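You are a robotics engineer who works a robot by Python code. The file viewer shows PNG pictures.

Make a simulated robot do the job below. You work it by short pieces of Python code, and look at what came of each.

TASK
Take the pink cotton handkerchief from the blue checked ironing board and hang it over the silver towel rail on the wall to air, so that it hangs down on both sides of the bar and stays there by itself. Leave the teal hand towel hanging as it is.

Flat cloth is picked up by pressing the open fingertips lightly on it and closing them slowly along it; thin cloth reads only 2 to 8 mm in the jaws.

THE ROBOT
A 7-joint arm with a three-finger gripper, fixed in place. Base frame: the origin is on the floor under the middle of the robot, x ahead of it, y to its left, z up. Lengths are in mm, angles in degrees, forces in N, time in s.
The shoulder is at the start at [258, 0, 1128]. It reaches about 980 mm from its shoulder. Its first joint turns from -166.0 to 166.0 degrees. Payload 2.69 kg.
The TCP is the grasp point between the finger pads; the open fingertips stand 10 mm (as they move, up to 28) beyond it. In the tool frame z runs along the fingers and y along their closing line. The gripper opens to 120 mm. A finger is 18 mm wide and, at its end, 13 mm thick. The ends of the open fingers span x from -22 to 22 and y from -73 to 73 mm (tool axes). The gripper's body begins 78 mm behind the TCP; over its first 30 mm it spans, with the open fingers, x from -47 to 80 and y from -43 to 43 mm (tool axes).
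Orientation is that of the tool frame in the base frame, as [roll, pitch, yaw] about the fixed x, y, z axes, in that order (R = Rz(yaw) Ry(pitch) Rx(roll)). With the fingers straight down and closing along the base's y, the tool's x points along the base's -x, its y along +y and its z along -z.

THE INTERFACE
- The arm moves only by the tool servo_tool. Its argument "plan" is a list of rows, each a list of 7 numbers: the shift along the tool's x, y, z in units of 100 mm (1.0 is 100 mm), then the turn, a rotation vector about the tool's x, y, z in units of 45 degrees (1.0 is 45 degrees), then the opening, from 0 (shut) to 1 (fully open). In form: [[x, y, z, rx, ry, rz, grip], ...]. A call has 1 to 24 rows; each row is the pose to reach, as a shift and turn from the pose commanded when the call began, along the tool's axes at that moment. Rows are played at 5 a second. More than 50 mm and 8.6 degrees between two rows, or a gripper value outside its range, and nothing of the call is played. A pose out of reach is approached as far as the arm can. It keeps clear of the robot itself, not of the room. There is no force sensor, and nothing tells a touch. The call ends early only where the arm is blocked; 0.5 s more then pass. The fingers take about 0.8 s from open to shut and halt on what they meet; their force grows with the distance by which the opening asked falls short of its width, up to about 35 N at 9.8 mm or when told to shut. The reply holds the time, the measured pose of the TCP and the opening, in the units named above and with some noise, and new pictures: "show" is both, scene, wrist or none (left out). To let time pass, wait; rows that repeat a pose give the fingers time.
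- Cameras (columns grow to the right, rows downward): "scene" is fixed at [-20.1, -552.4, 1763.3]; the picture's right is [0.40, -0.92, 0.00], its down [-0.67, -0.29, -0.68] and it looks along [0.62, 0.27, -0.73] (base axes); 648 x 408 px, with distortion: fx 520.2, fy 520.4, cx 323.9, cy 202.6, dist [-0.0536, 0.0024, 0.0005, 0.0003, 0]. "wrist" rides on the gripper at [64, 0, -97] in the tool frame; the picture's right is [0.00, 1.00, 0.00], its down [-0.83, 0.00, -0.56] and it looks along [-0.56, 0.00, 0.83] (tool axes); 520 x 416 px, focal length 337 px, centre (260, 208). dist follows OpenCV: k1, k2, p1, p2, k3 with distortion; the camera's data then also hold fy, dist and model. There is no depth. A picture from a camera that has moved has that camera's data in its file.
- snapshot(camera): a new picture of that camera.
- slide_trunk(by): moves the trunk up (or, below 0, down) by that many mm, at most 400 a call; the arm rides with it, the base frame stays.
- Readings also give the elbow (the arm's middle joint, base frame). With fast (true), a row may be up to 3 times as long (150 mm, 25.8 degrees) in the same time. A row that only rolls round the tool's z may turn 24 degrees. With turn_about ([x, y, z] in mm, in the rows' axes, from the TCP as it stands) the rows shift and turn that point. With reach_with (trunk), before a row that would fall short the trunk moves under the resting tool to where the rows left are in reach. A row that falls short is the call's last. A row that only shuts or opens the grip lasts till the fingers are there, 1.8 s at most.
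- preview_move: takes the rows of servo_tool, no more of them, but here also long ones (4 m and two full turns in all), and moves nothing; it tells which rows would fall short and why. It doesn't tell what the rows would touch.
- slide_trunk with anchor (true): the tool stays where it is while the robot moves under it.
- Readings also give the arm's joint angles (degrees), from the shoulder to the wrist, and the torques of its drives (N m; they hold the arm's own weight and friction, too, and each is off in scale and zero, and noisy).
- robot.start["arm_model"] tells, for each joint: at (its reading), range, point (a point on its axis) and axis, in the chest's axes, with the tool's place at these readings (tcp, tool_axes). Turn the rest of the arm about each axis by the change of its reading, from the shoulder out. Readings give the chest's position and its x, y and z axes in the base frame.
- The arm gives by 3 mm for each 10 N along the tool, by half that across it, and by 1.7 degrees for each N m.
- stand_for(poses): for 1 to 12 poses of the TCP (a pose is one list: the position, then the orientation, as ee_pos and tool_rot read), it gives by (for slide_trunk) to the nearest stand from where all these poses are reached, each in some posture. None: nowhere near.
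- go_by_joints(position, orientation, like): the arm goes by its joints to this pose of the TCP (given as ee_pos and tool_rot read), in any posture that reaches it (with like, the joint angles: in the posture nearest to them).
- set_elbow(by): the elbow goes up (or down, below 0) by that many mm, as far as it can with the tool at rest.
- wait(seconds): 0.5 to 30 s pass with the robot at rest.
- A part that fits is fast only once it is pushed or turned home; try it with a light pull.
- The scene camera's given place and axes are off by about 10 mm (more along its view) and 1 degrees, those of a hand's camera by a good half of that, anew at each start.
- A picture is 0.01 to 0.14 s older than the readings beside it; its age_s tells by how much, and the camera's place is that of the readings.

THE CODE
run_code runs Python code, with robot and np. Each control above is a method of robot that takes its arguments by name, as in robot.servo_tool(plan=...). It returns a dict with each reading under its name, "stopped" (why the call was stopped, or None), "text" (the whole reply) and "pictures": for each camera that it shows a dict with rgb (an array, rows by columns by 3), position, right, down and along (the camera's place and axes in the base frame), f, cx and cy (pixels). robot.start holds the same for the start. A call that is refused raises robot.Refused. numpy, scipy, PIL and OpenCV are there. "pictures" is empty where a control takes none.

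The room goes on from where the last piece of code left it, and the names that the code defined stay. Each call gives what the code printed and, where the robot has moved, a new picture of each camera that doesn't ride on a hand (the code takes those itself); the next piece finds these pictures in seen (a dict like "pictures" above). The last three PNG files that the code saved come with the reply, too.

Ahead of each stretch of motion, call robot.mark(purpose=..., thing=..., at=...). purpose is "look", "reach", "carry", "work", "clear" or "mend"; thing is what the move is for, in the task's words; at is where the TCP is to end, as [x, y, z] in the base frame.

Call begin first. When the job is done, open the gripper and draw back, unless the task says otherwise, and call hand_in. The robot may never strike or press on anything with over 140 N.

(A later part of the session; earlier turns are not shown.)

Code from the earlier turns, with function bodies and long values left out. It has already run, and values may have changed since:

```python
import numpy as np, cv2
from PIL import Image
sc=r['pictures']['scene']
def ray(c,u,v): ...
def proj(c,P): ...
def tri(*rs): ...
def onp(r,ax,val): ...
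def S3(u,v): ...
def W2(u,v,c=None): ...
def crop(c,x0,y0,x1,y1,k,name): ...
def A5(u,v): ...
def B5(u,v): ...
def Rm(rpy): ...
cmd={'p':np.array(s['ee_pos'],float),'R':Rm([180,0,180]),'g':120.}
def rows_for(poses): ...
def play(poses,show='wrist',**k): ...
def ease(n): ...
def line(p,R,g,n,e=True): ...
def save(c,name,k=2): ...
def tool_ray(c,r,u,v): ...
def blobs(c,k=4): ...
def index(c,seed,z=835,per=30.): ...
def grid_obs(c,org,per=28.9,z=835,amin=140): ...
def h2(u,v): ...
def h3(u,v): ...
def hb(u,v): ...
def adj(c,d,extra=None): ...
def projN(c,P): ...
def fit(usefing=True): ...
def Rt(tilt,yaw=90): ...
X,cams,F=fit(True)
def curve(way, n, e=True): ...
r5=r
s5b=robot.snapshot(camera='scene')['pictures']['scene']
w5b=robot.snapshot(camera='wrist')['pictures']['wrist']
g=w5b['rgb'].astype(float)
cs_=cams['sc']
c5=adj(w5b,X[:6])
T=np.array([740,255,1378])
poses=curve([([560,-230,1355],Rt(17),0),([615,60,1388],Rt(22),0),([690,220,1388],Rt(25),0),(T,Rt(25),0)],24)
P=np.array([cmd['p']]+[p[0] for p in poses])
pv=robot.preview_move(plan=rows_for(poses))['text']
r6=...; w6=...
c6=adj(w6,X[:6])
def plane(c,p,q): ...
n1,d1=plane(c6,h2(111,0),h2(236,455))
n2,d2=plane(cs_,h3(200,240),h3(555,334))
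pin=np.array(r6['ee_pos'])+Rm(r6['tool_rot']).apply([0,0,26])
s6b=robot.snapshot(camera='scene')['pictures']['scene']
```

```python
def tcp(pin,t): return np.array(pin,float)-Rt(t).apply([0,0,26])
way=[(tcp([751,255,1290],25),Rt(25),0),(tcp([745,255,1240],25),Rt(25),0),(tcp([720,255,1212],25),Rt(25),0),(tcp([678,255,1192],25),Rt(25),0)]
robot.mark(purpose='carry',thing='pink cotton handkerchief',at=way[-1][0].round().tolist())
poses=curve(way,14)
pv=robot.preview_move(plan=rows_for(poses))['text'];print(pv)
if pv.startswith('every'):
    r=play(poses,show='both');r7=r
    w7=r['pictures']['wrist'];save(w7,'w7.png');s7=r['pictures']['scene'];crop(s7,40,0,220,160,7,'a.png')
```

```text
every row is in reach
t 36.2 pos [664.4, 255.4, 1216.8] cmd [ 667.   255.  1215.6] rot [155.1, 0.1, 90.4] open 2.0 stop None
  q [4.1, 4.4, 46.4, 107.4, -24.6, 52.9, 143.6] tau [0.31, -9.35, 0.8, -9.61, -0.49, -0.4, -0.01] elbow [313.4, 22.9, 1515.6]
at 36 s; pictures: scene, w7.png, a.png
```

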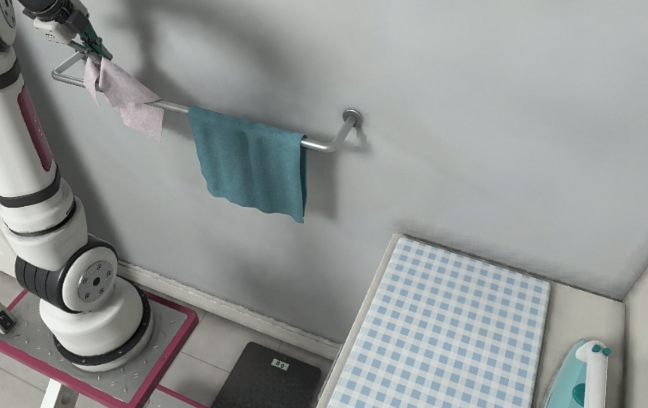

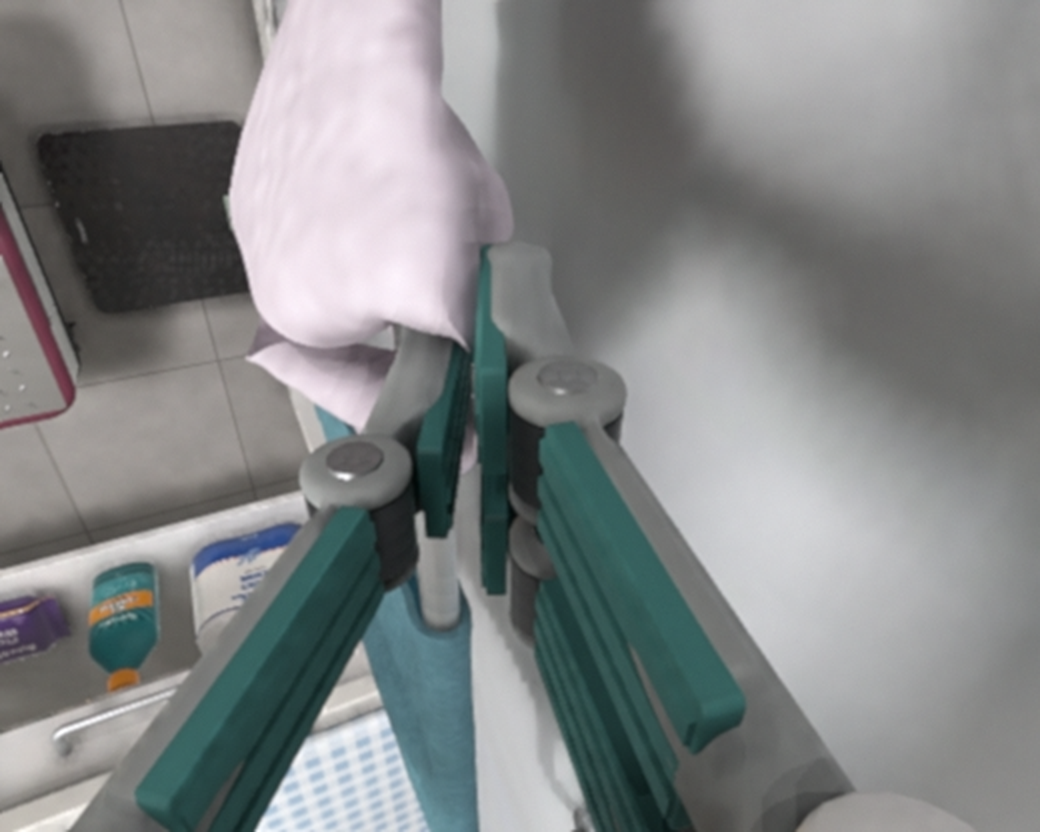

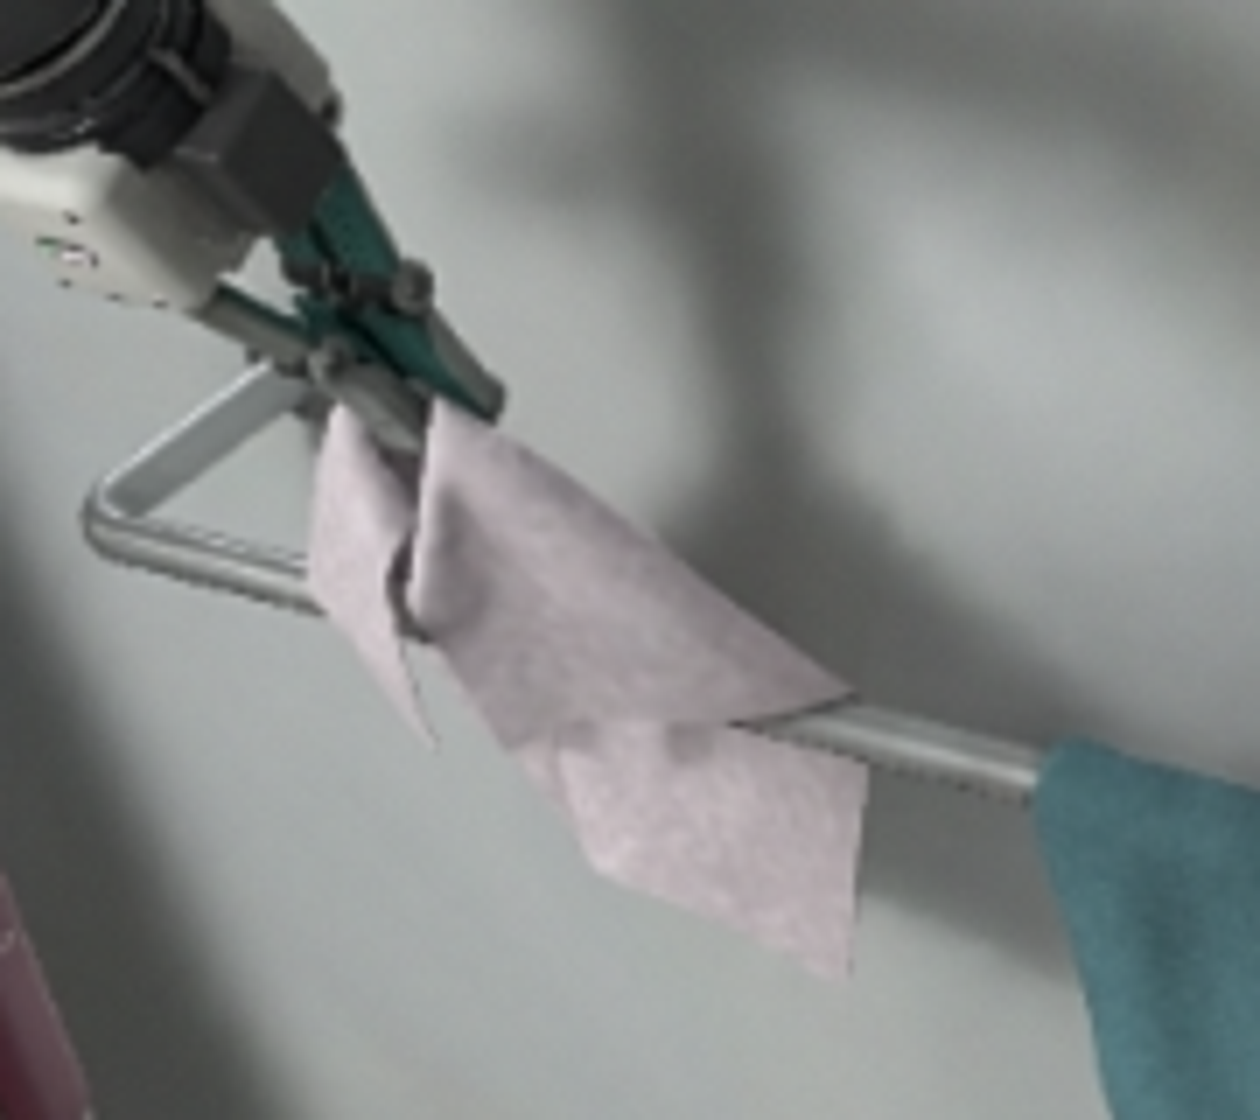

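```python
bar=np.array([690.5,255,1092.])
def arc(a,rad): return bar+rad*np.array([np.cos(np.radians(a)),0,np.sin(np.radians(a))])+[2,0,-1]
way=[(tcp(arc(a,rad),t),Rt(t),0) for a,rad,t in [(125,91,25),(152,80,25),(180,72,24),(203,69,23)]]
robot.mark(purpose='carry',thing='pink cotton handkerchief',at=way[-1][0].round().tolist())
poses=curve(way,11)
pv=robot.preview_move(plan=rows_for(poses))['text'];print(pv)
if pv.startswith('every'):
    r=play(poses,show='both');r8=r
    w8=r['pictures']['wrist'];save(w8,'w8.png');s8=r['pictures']['scene'];crop(s8,40,20,220,180,7,'a.png')
```

```text
every row is in reach
t 39.4 pos [618.0, 254.2, 1090.1] cmd [ 618.8  255.  1088. ] rot [156.9, 0.0, 90.0] open 2.0 stop None
  q [-1.8, 9.3, 45.6, 125.4, -39.3, 38.0, 165.4] tau [0.48, -9.77, 1.76, -7.96, -0.4, -0.18, 0.06] elbow [348.4, 29.5, 1514.4]
at 40 s; pictures: scene, w8.png, a.png
```

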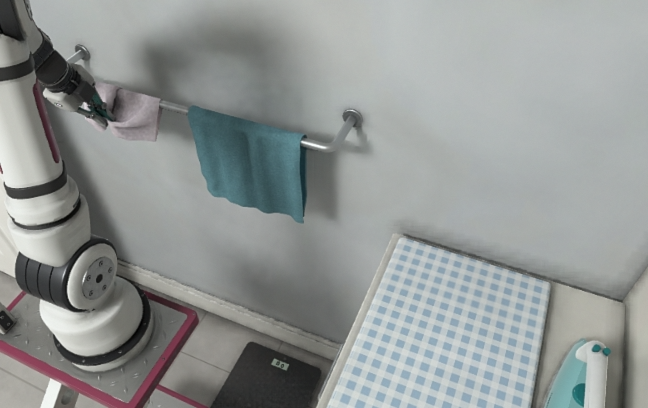

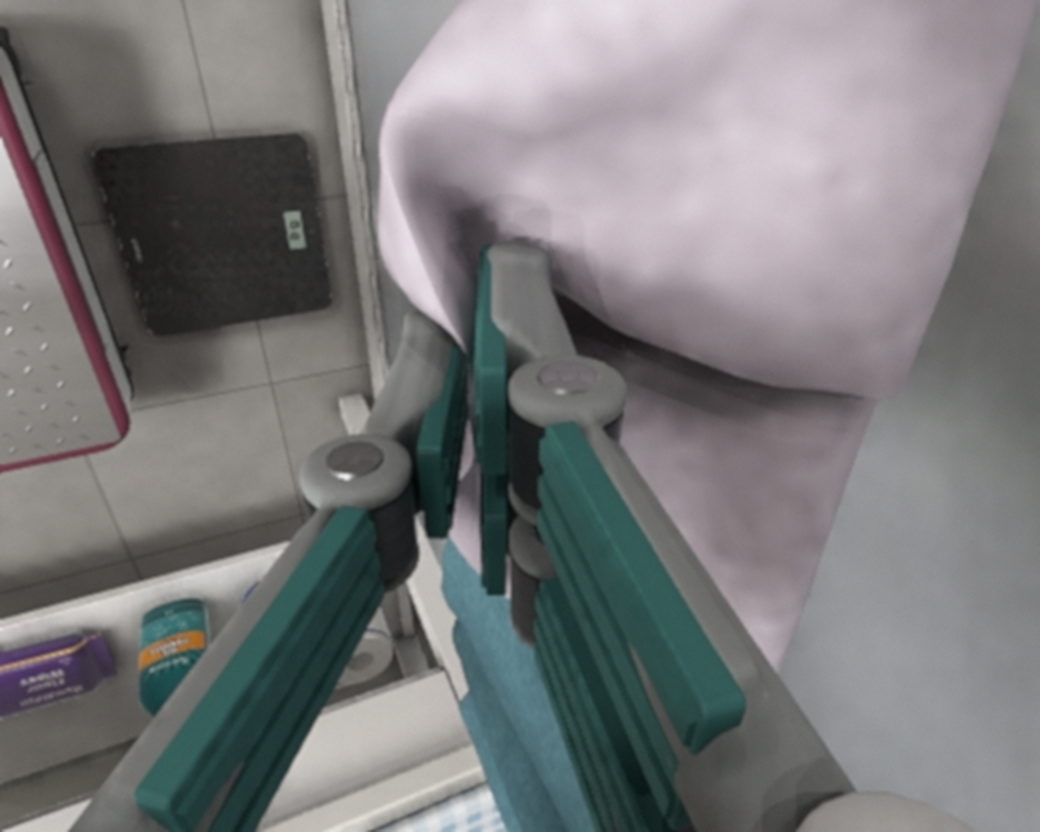

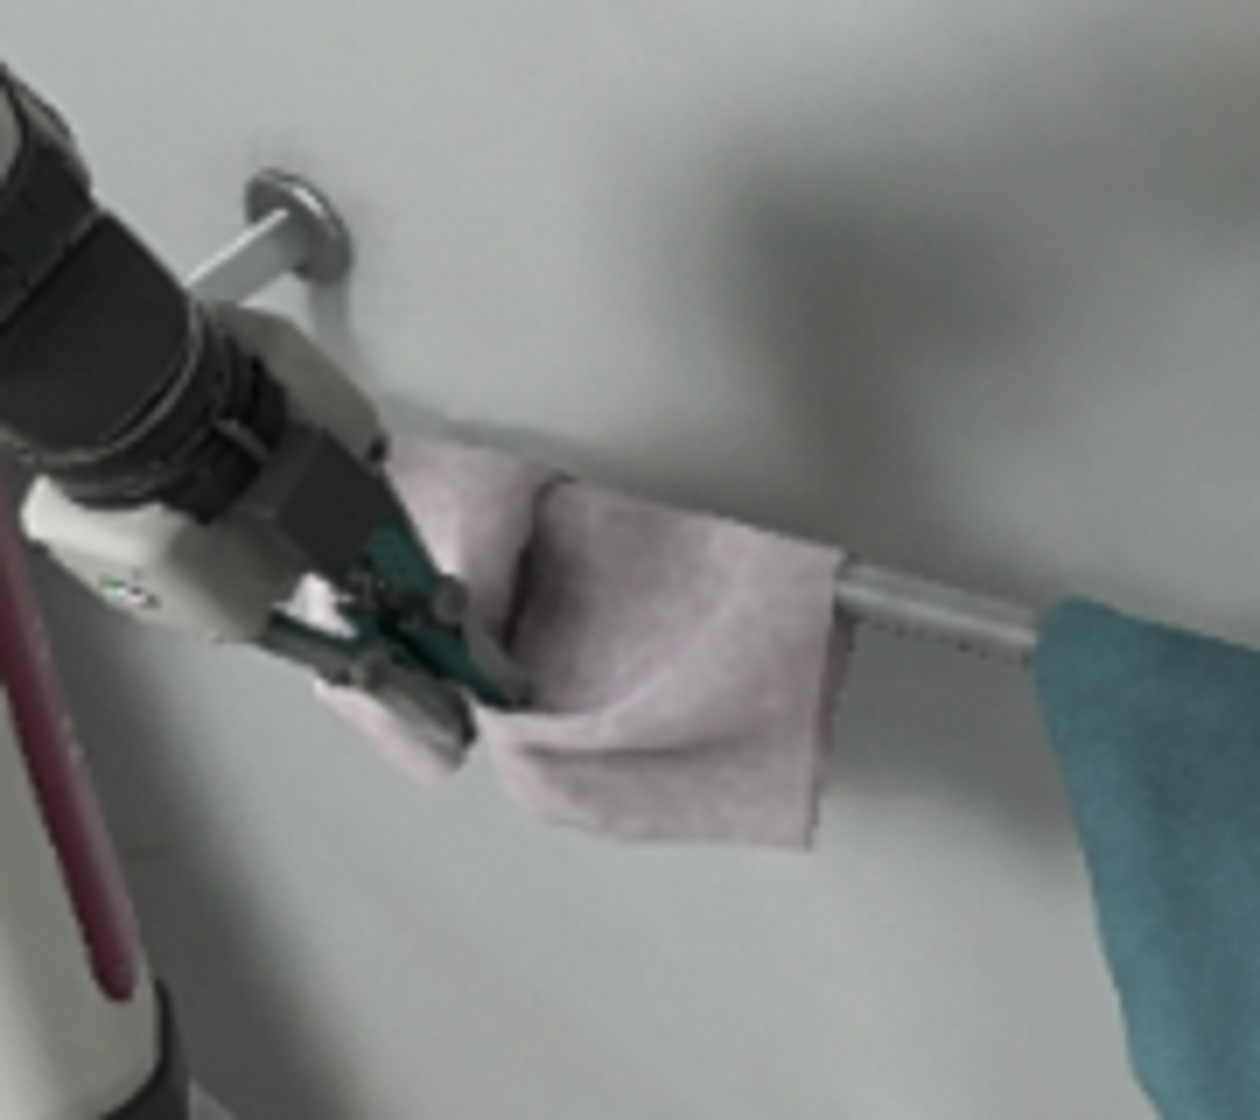

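```python
robot.mark(purpose='clear',thing='pink cotton handkerchief',at=[600,255,1098])
p0=cmd['p'].copy();R0=cmd['R']
poses=[(p0,R0,14),(p0+[-3,0,0],R0,28),(p0+[-9,0,3],R0,42),(p0+[-18,0,10],R0,54)]
pv=robot.preview_move(plan=rows_for(poses))['text'];print(pv)
if pv.startswith('every'):
    r=play(poses,show='both');r9=r
    w9=r['pictures']['wrist'];save(w9,'w9.png');s9=r['pictures']['scene'];crop(s9,40,20,220,180,7,'a.png')
```

```text
every row is in reach
t 41.3 pos [596.9, 254.3, 1097.1] cmd [ 600.8  255.  1098. ] rot [157.0, 0.1, 90.0] open 54.0 stop None
  q [-1.5, 5.7, 46.7, 127.1, -35.3, 38.2, 163.6] tau [0.07, -8.45, 0.96, -8.17, -0.35, -0.17, -0.01] elbow [324.7, 30.0, 1512.2]
at 42 s; pictures: scene, w9.png, a.png
```

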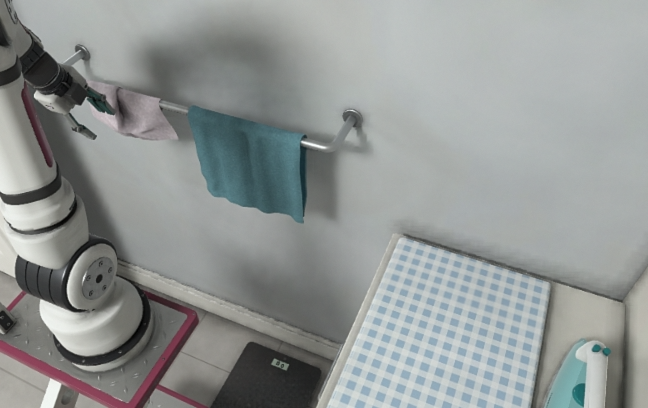

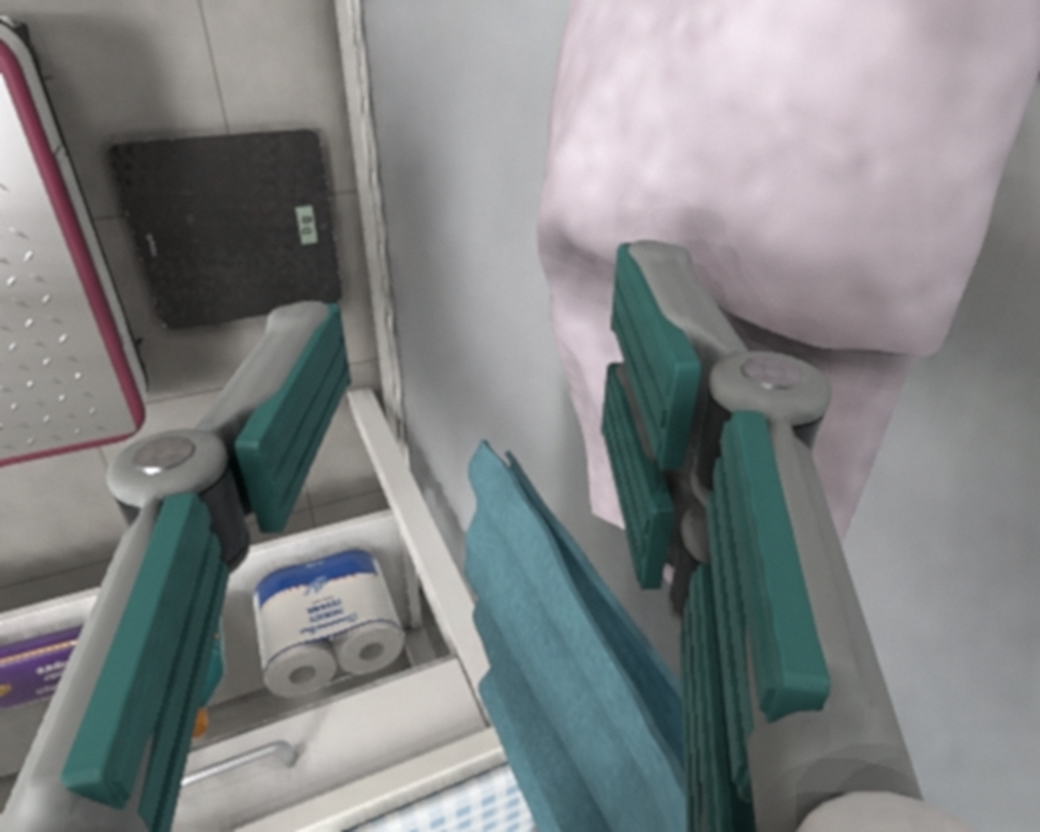

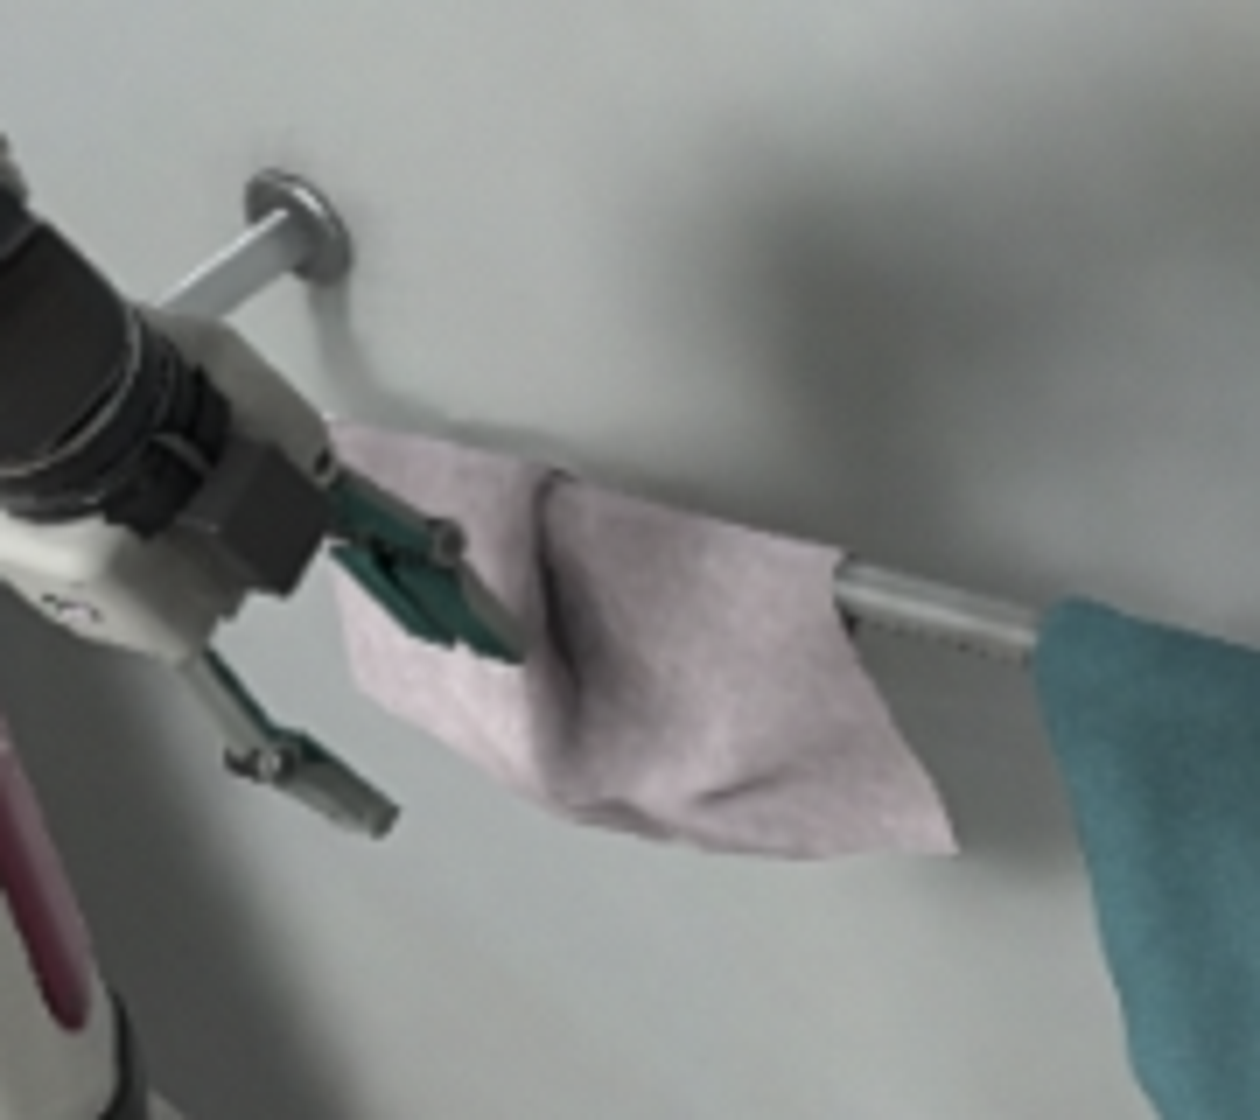

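```python
E=np.array([560,245,1280])
robot.mark(purpose='clear',thing='pink cotton handkerchief',at=E.tolist())
poses=curve([([578,254,1150],Rt(20),72),(E,Rt(15),120)],8)
pv=robot.preview_move(plan=rows_for(poses))['text'];print(pv)
if pv.startswith('every'):
    r=play(poses,show='both');r10=r
    import time; time.sleep(2.5)
    w10=robot.snapshot(camera='wrist')['pictures']['wrist'];save(w10,'w10.png');s10=robot.snapshot(camera='scene')['pictures']['scene'];crop(s10,40,20,220,180,7,'a.png')
```

```text
every row is in reach
t 44.1 pos [557.1, 244.1, 1282.4] cmd [ 560.  245. 1280.] rot [165.0, 0.0, 90.0] open 119.3 stop None
  q [1.7, -10.0, 40.3, 105.1, -3.1, 70.8, 129.6] tau [0.17, -4.36, -0.68, -9.02, -0.39, -0.45, 0.09] elbow [220.3, 26.4, 1520.3]
at 44 s; pictures: scene, w10.png, a.png
```

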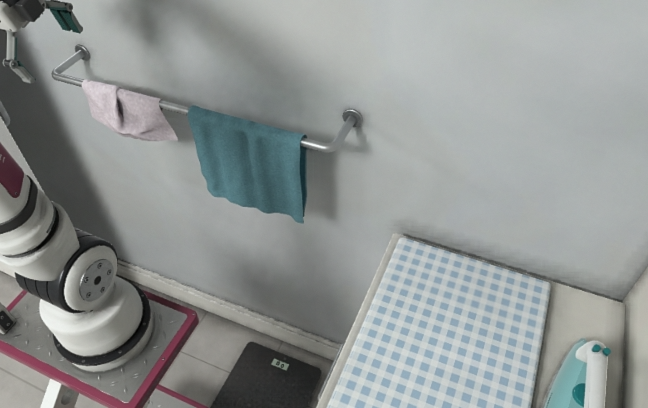

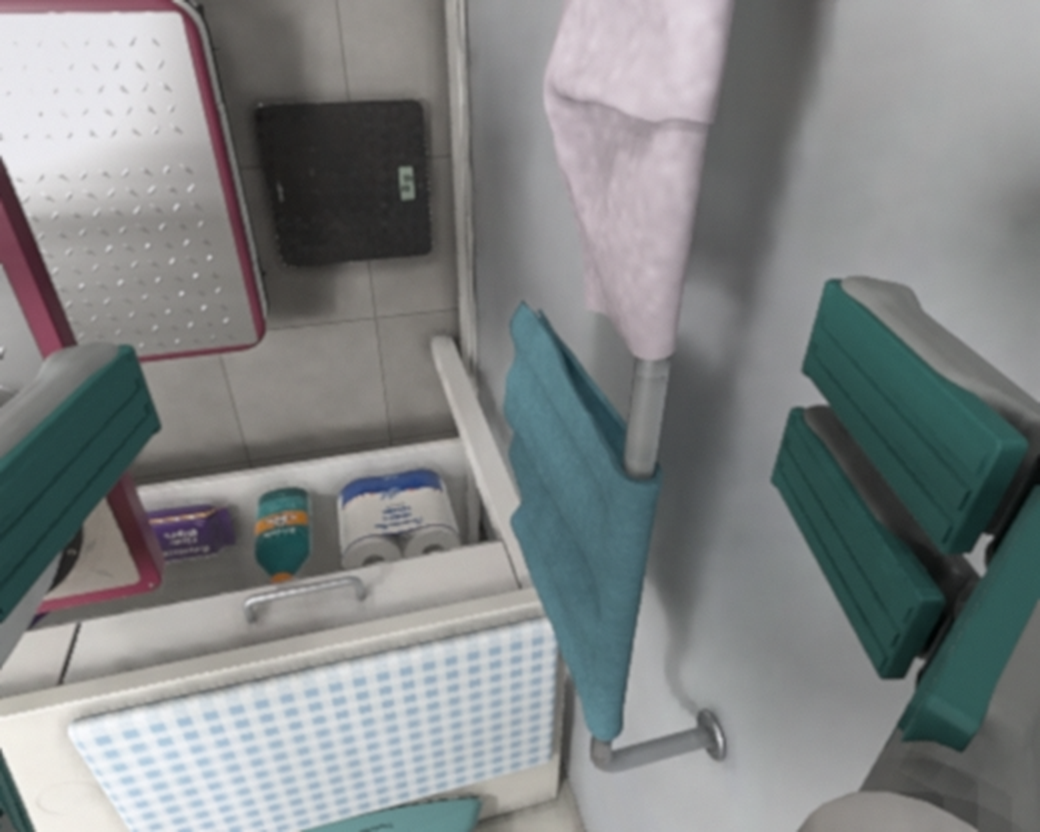

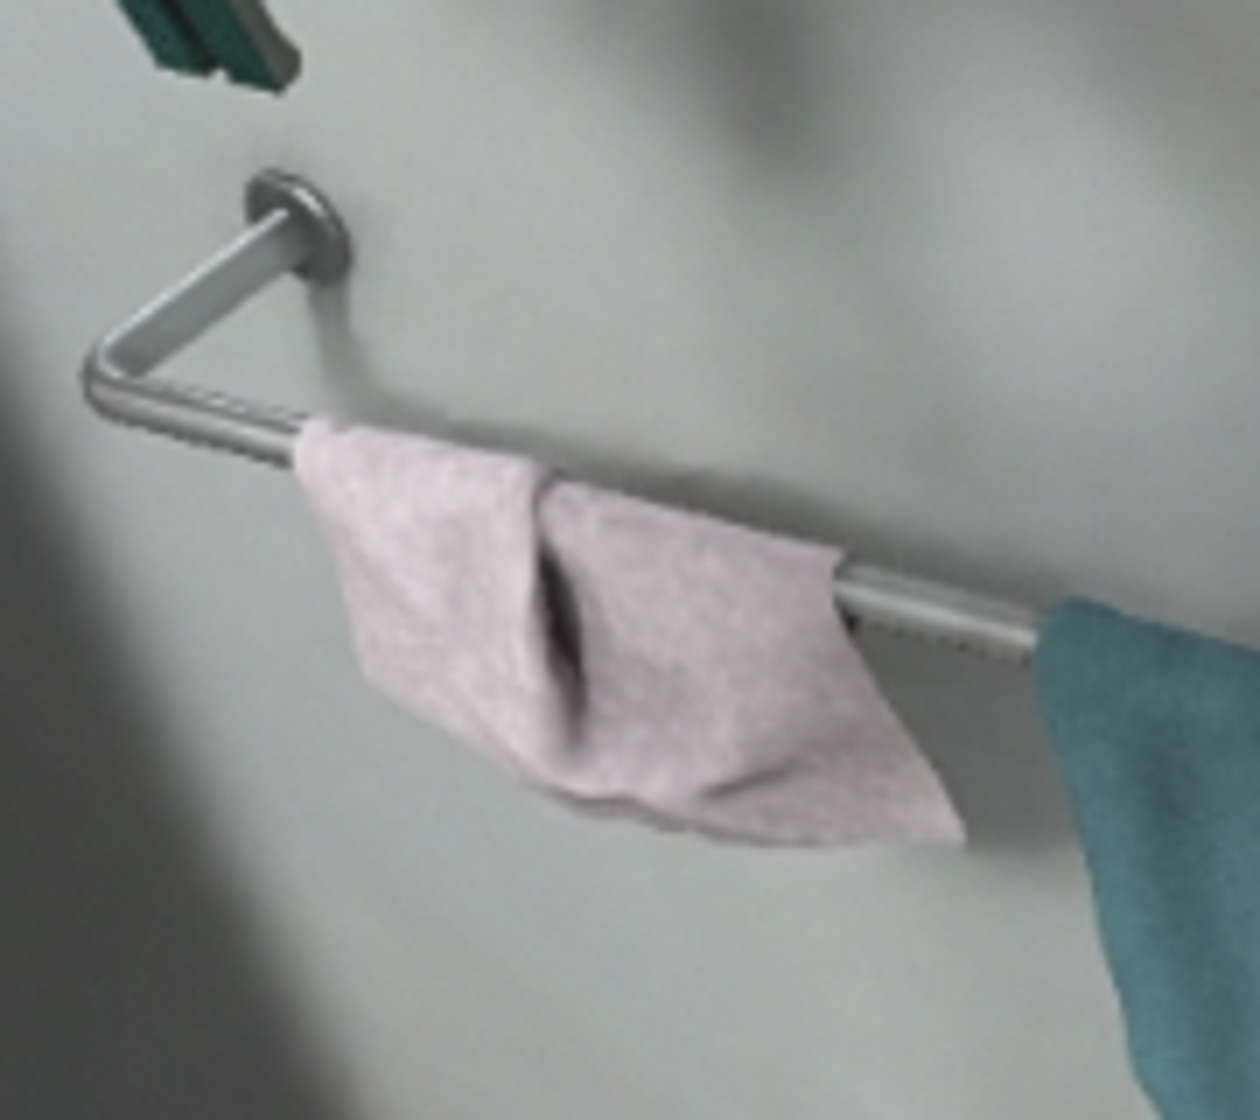

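```python
c10=adj(w10,X[:6])
def a7(u,v,y0=20): return (40+(u+.5)/7-.5,y0+(v+.5)/7-.5)
print('front right corner',tri(ray(cs_,*a7(963,840)),ray(c10,*h2(588,310))))
print('bulge',tri(ray(cs_,*a7(570,790)),ray(c10,*h2(545,95))))
for n,p in [('FL corner',(368,678)),('mid',(620,815)),('L on bar',(298,450)),('R on bar',(835,585))]:
    print(n,[onp(ray(cs_,*a7(*p)),0,x).round().tolist() for x in (665,680,700,720)])
print('back R corner before',[onp(ray(cs_,*a7(848,975,0)),0,x).round().tolist() for x in (700,720,740)])
print('back mid before',[onp(ray(cs_,*a7(600,870,0)),0,x).round().tolist() for x in (700,720,740)])
robot.wait(seconds=8)
s11=robot.snapshot(camera='scene')['pictures']['scene'];w11=robot.snapshot(camera='wrist')['pictures']['wrist']
def pink(im):
    g=cv2.GaussianBlur(im.astype(np.float32),(0,0),1);return (g[...,0]-g[...,1]>6)&(g[...,2]-g[...,1]>2)
for im in (s10,s11):
    m=pink(im['rgb'])[70:160,70:190];yy,xx=np.nonzero(m);print(m.sum(),xx.mean(),yy.mean())
crop(w11,240,0,400,260,5,'b.png')
Image.fromarray(np.hstack([sc['rgb'][60:240,60:340],s11['rgb'][60:240,60:340]])).resize((1680,540),Image.BICUBIC).save('a.png')
```

```text
front right corner (array([ 687.9,  121.2, 1003.6]), [1.7, 1.7])
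bulge (array([ 652.4,  250.6, 1012. ]), [1.6, 1.6])
FL corner [[665.0, 345.0, 1021.0], [680.0, 365.0, 1005.0], [700.0, 392.0, 983.0], [720.0, 419.0, 961.0]]
mid [[665.0, 249.0, 991.0], [680.0, 267.0, 974.0], [700.0, 291.0, 951.0], [720.0, 315.0, 929.0]]
L on bar [[665.0, 334.0, 1115.0], [680.0, 354.0, 1101.0], [700.0, 380.0, 1082.0], [720.0, 407.0, 1063.0]]
R on bar [[665.0, 123.0, 1118.0], [680.0, 138.0, 1104.0], [700.0, 158.0, 1085.0], [720.0, 178.0, 1066.0]]
back R corner before [[700.0, 185.0, 975.0], [720.0, 206.0, 953.0], [740.0, 227.0, 931.0]]
back mid before [[700.0, 285.0, 991.0], [720.0, 309.0, 969.0], [740.0, 333.0, 948.0]]
2903 54.84326558732346 40.7316569066483
2896 55.0107044198895 41.004834254143645
at 52 s; pictures: scene, b.png, a.png
```

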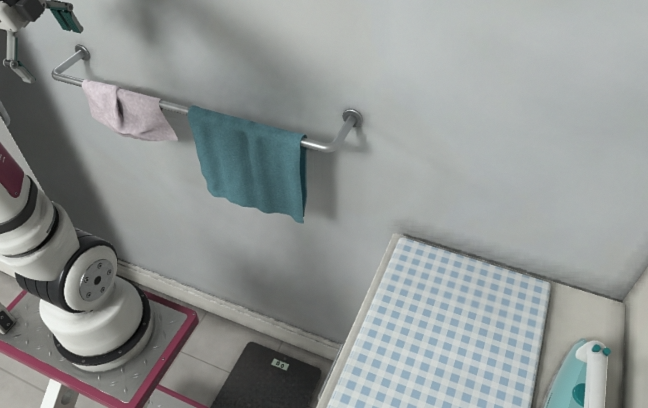

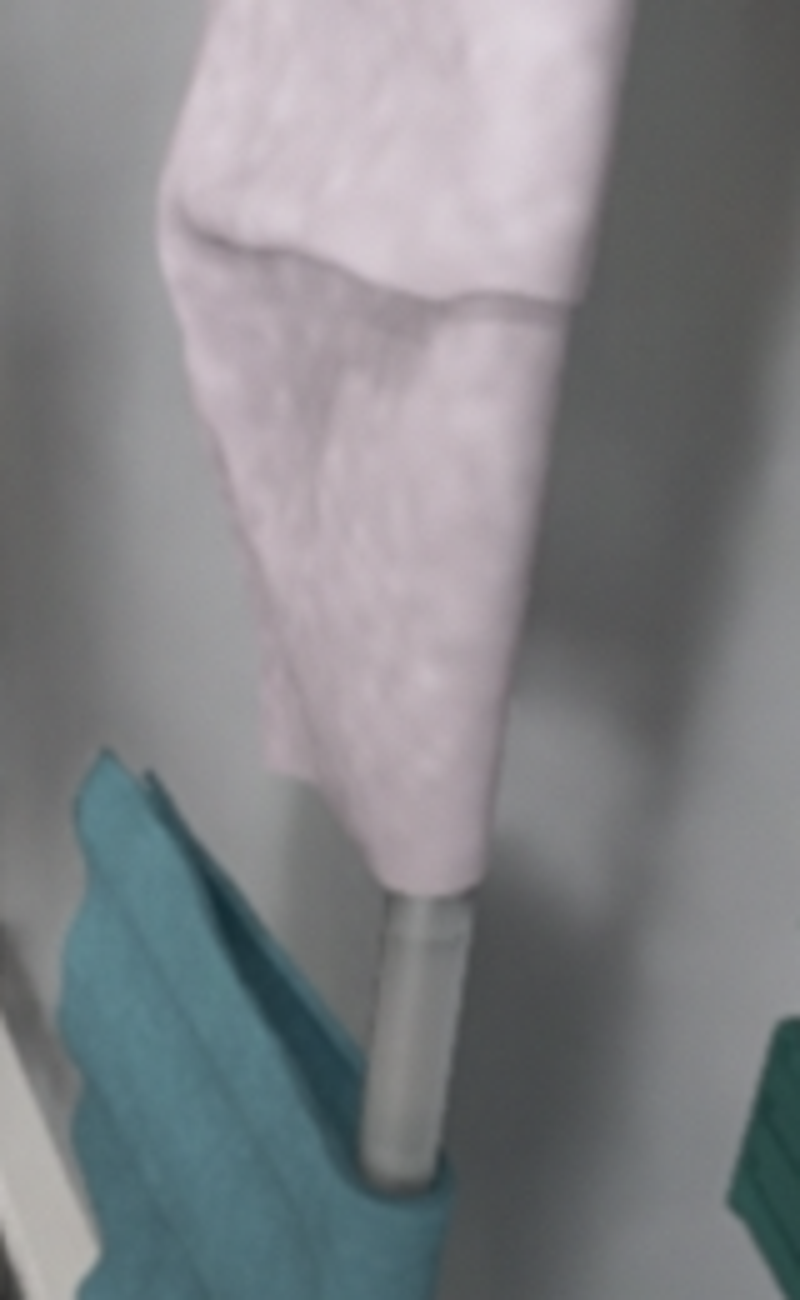

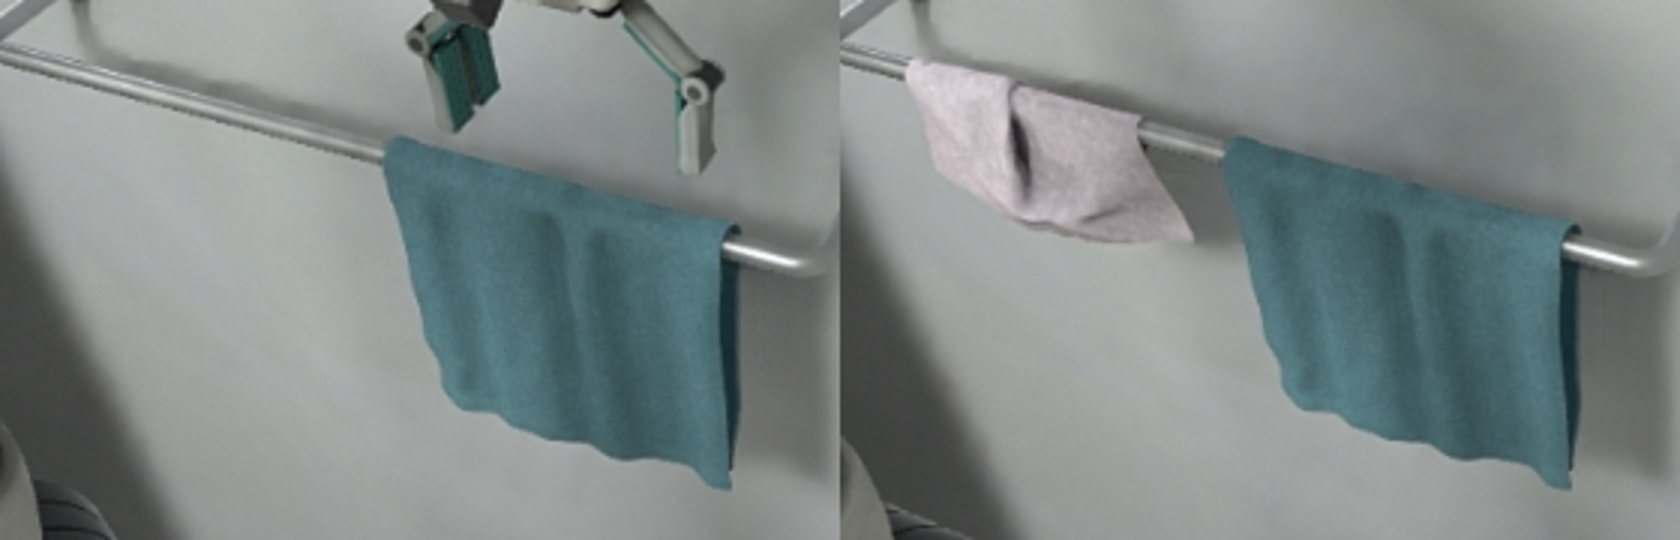

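```python
robot.wait(seconds=10)
s12=robot.snapshot(camera='scene')['pictures']['scene'];w12=robot.snapshot(camera='wrist')['pictures']['wrist']
for im in (s10,s11,s12):
    m=pink(im['rgb'])[70:160,70:190];yy,xx=np.nonzero(m);print(m.sum(),round(xx.mean(),2),round(yy.mean(),2))
for im in (w10,w11,w12):
    m=pink(im['rgb'])[0:190,260:380];yy,xx=np.nonzero(m);print(m.sum(),round(xx.mean(),2),round(yy.mean(),2))
Image.fromarray(np.hstack([im['rgb'][70:160,70:190] for im in (s10,s11,s12)])).resize((1800,450),Image.BICUBIC).save('a.png')
```

```text
2903 54.84 40.73
2896 55.01 41.0
2882 55.1 40.74
11638 56.93 73.5
11566 56.63 73.06
11656 56.78 73.2
at 62 s; pictures: scene, a.png
```

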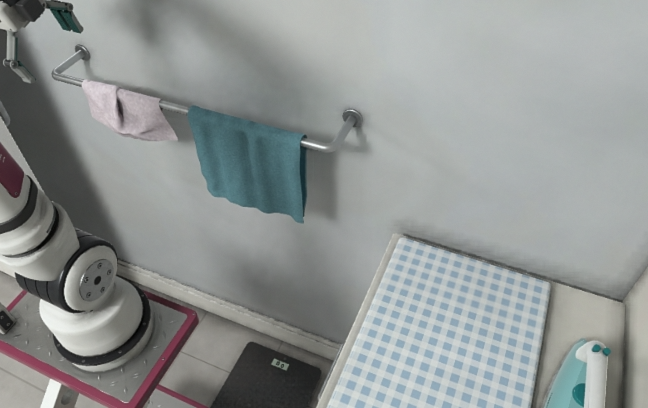

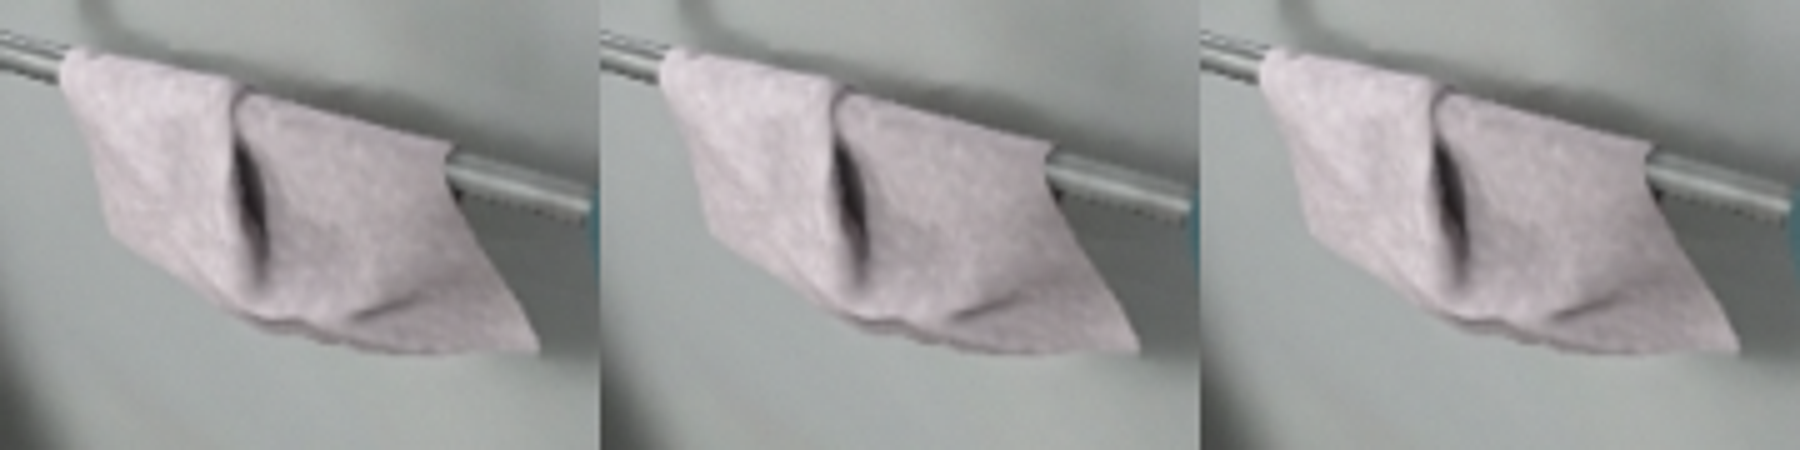

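Request:
hand_in()

```text
Handed in.
```

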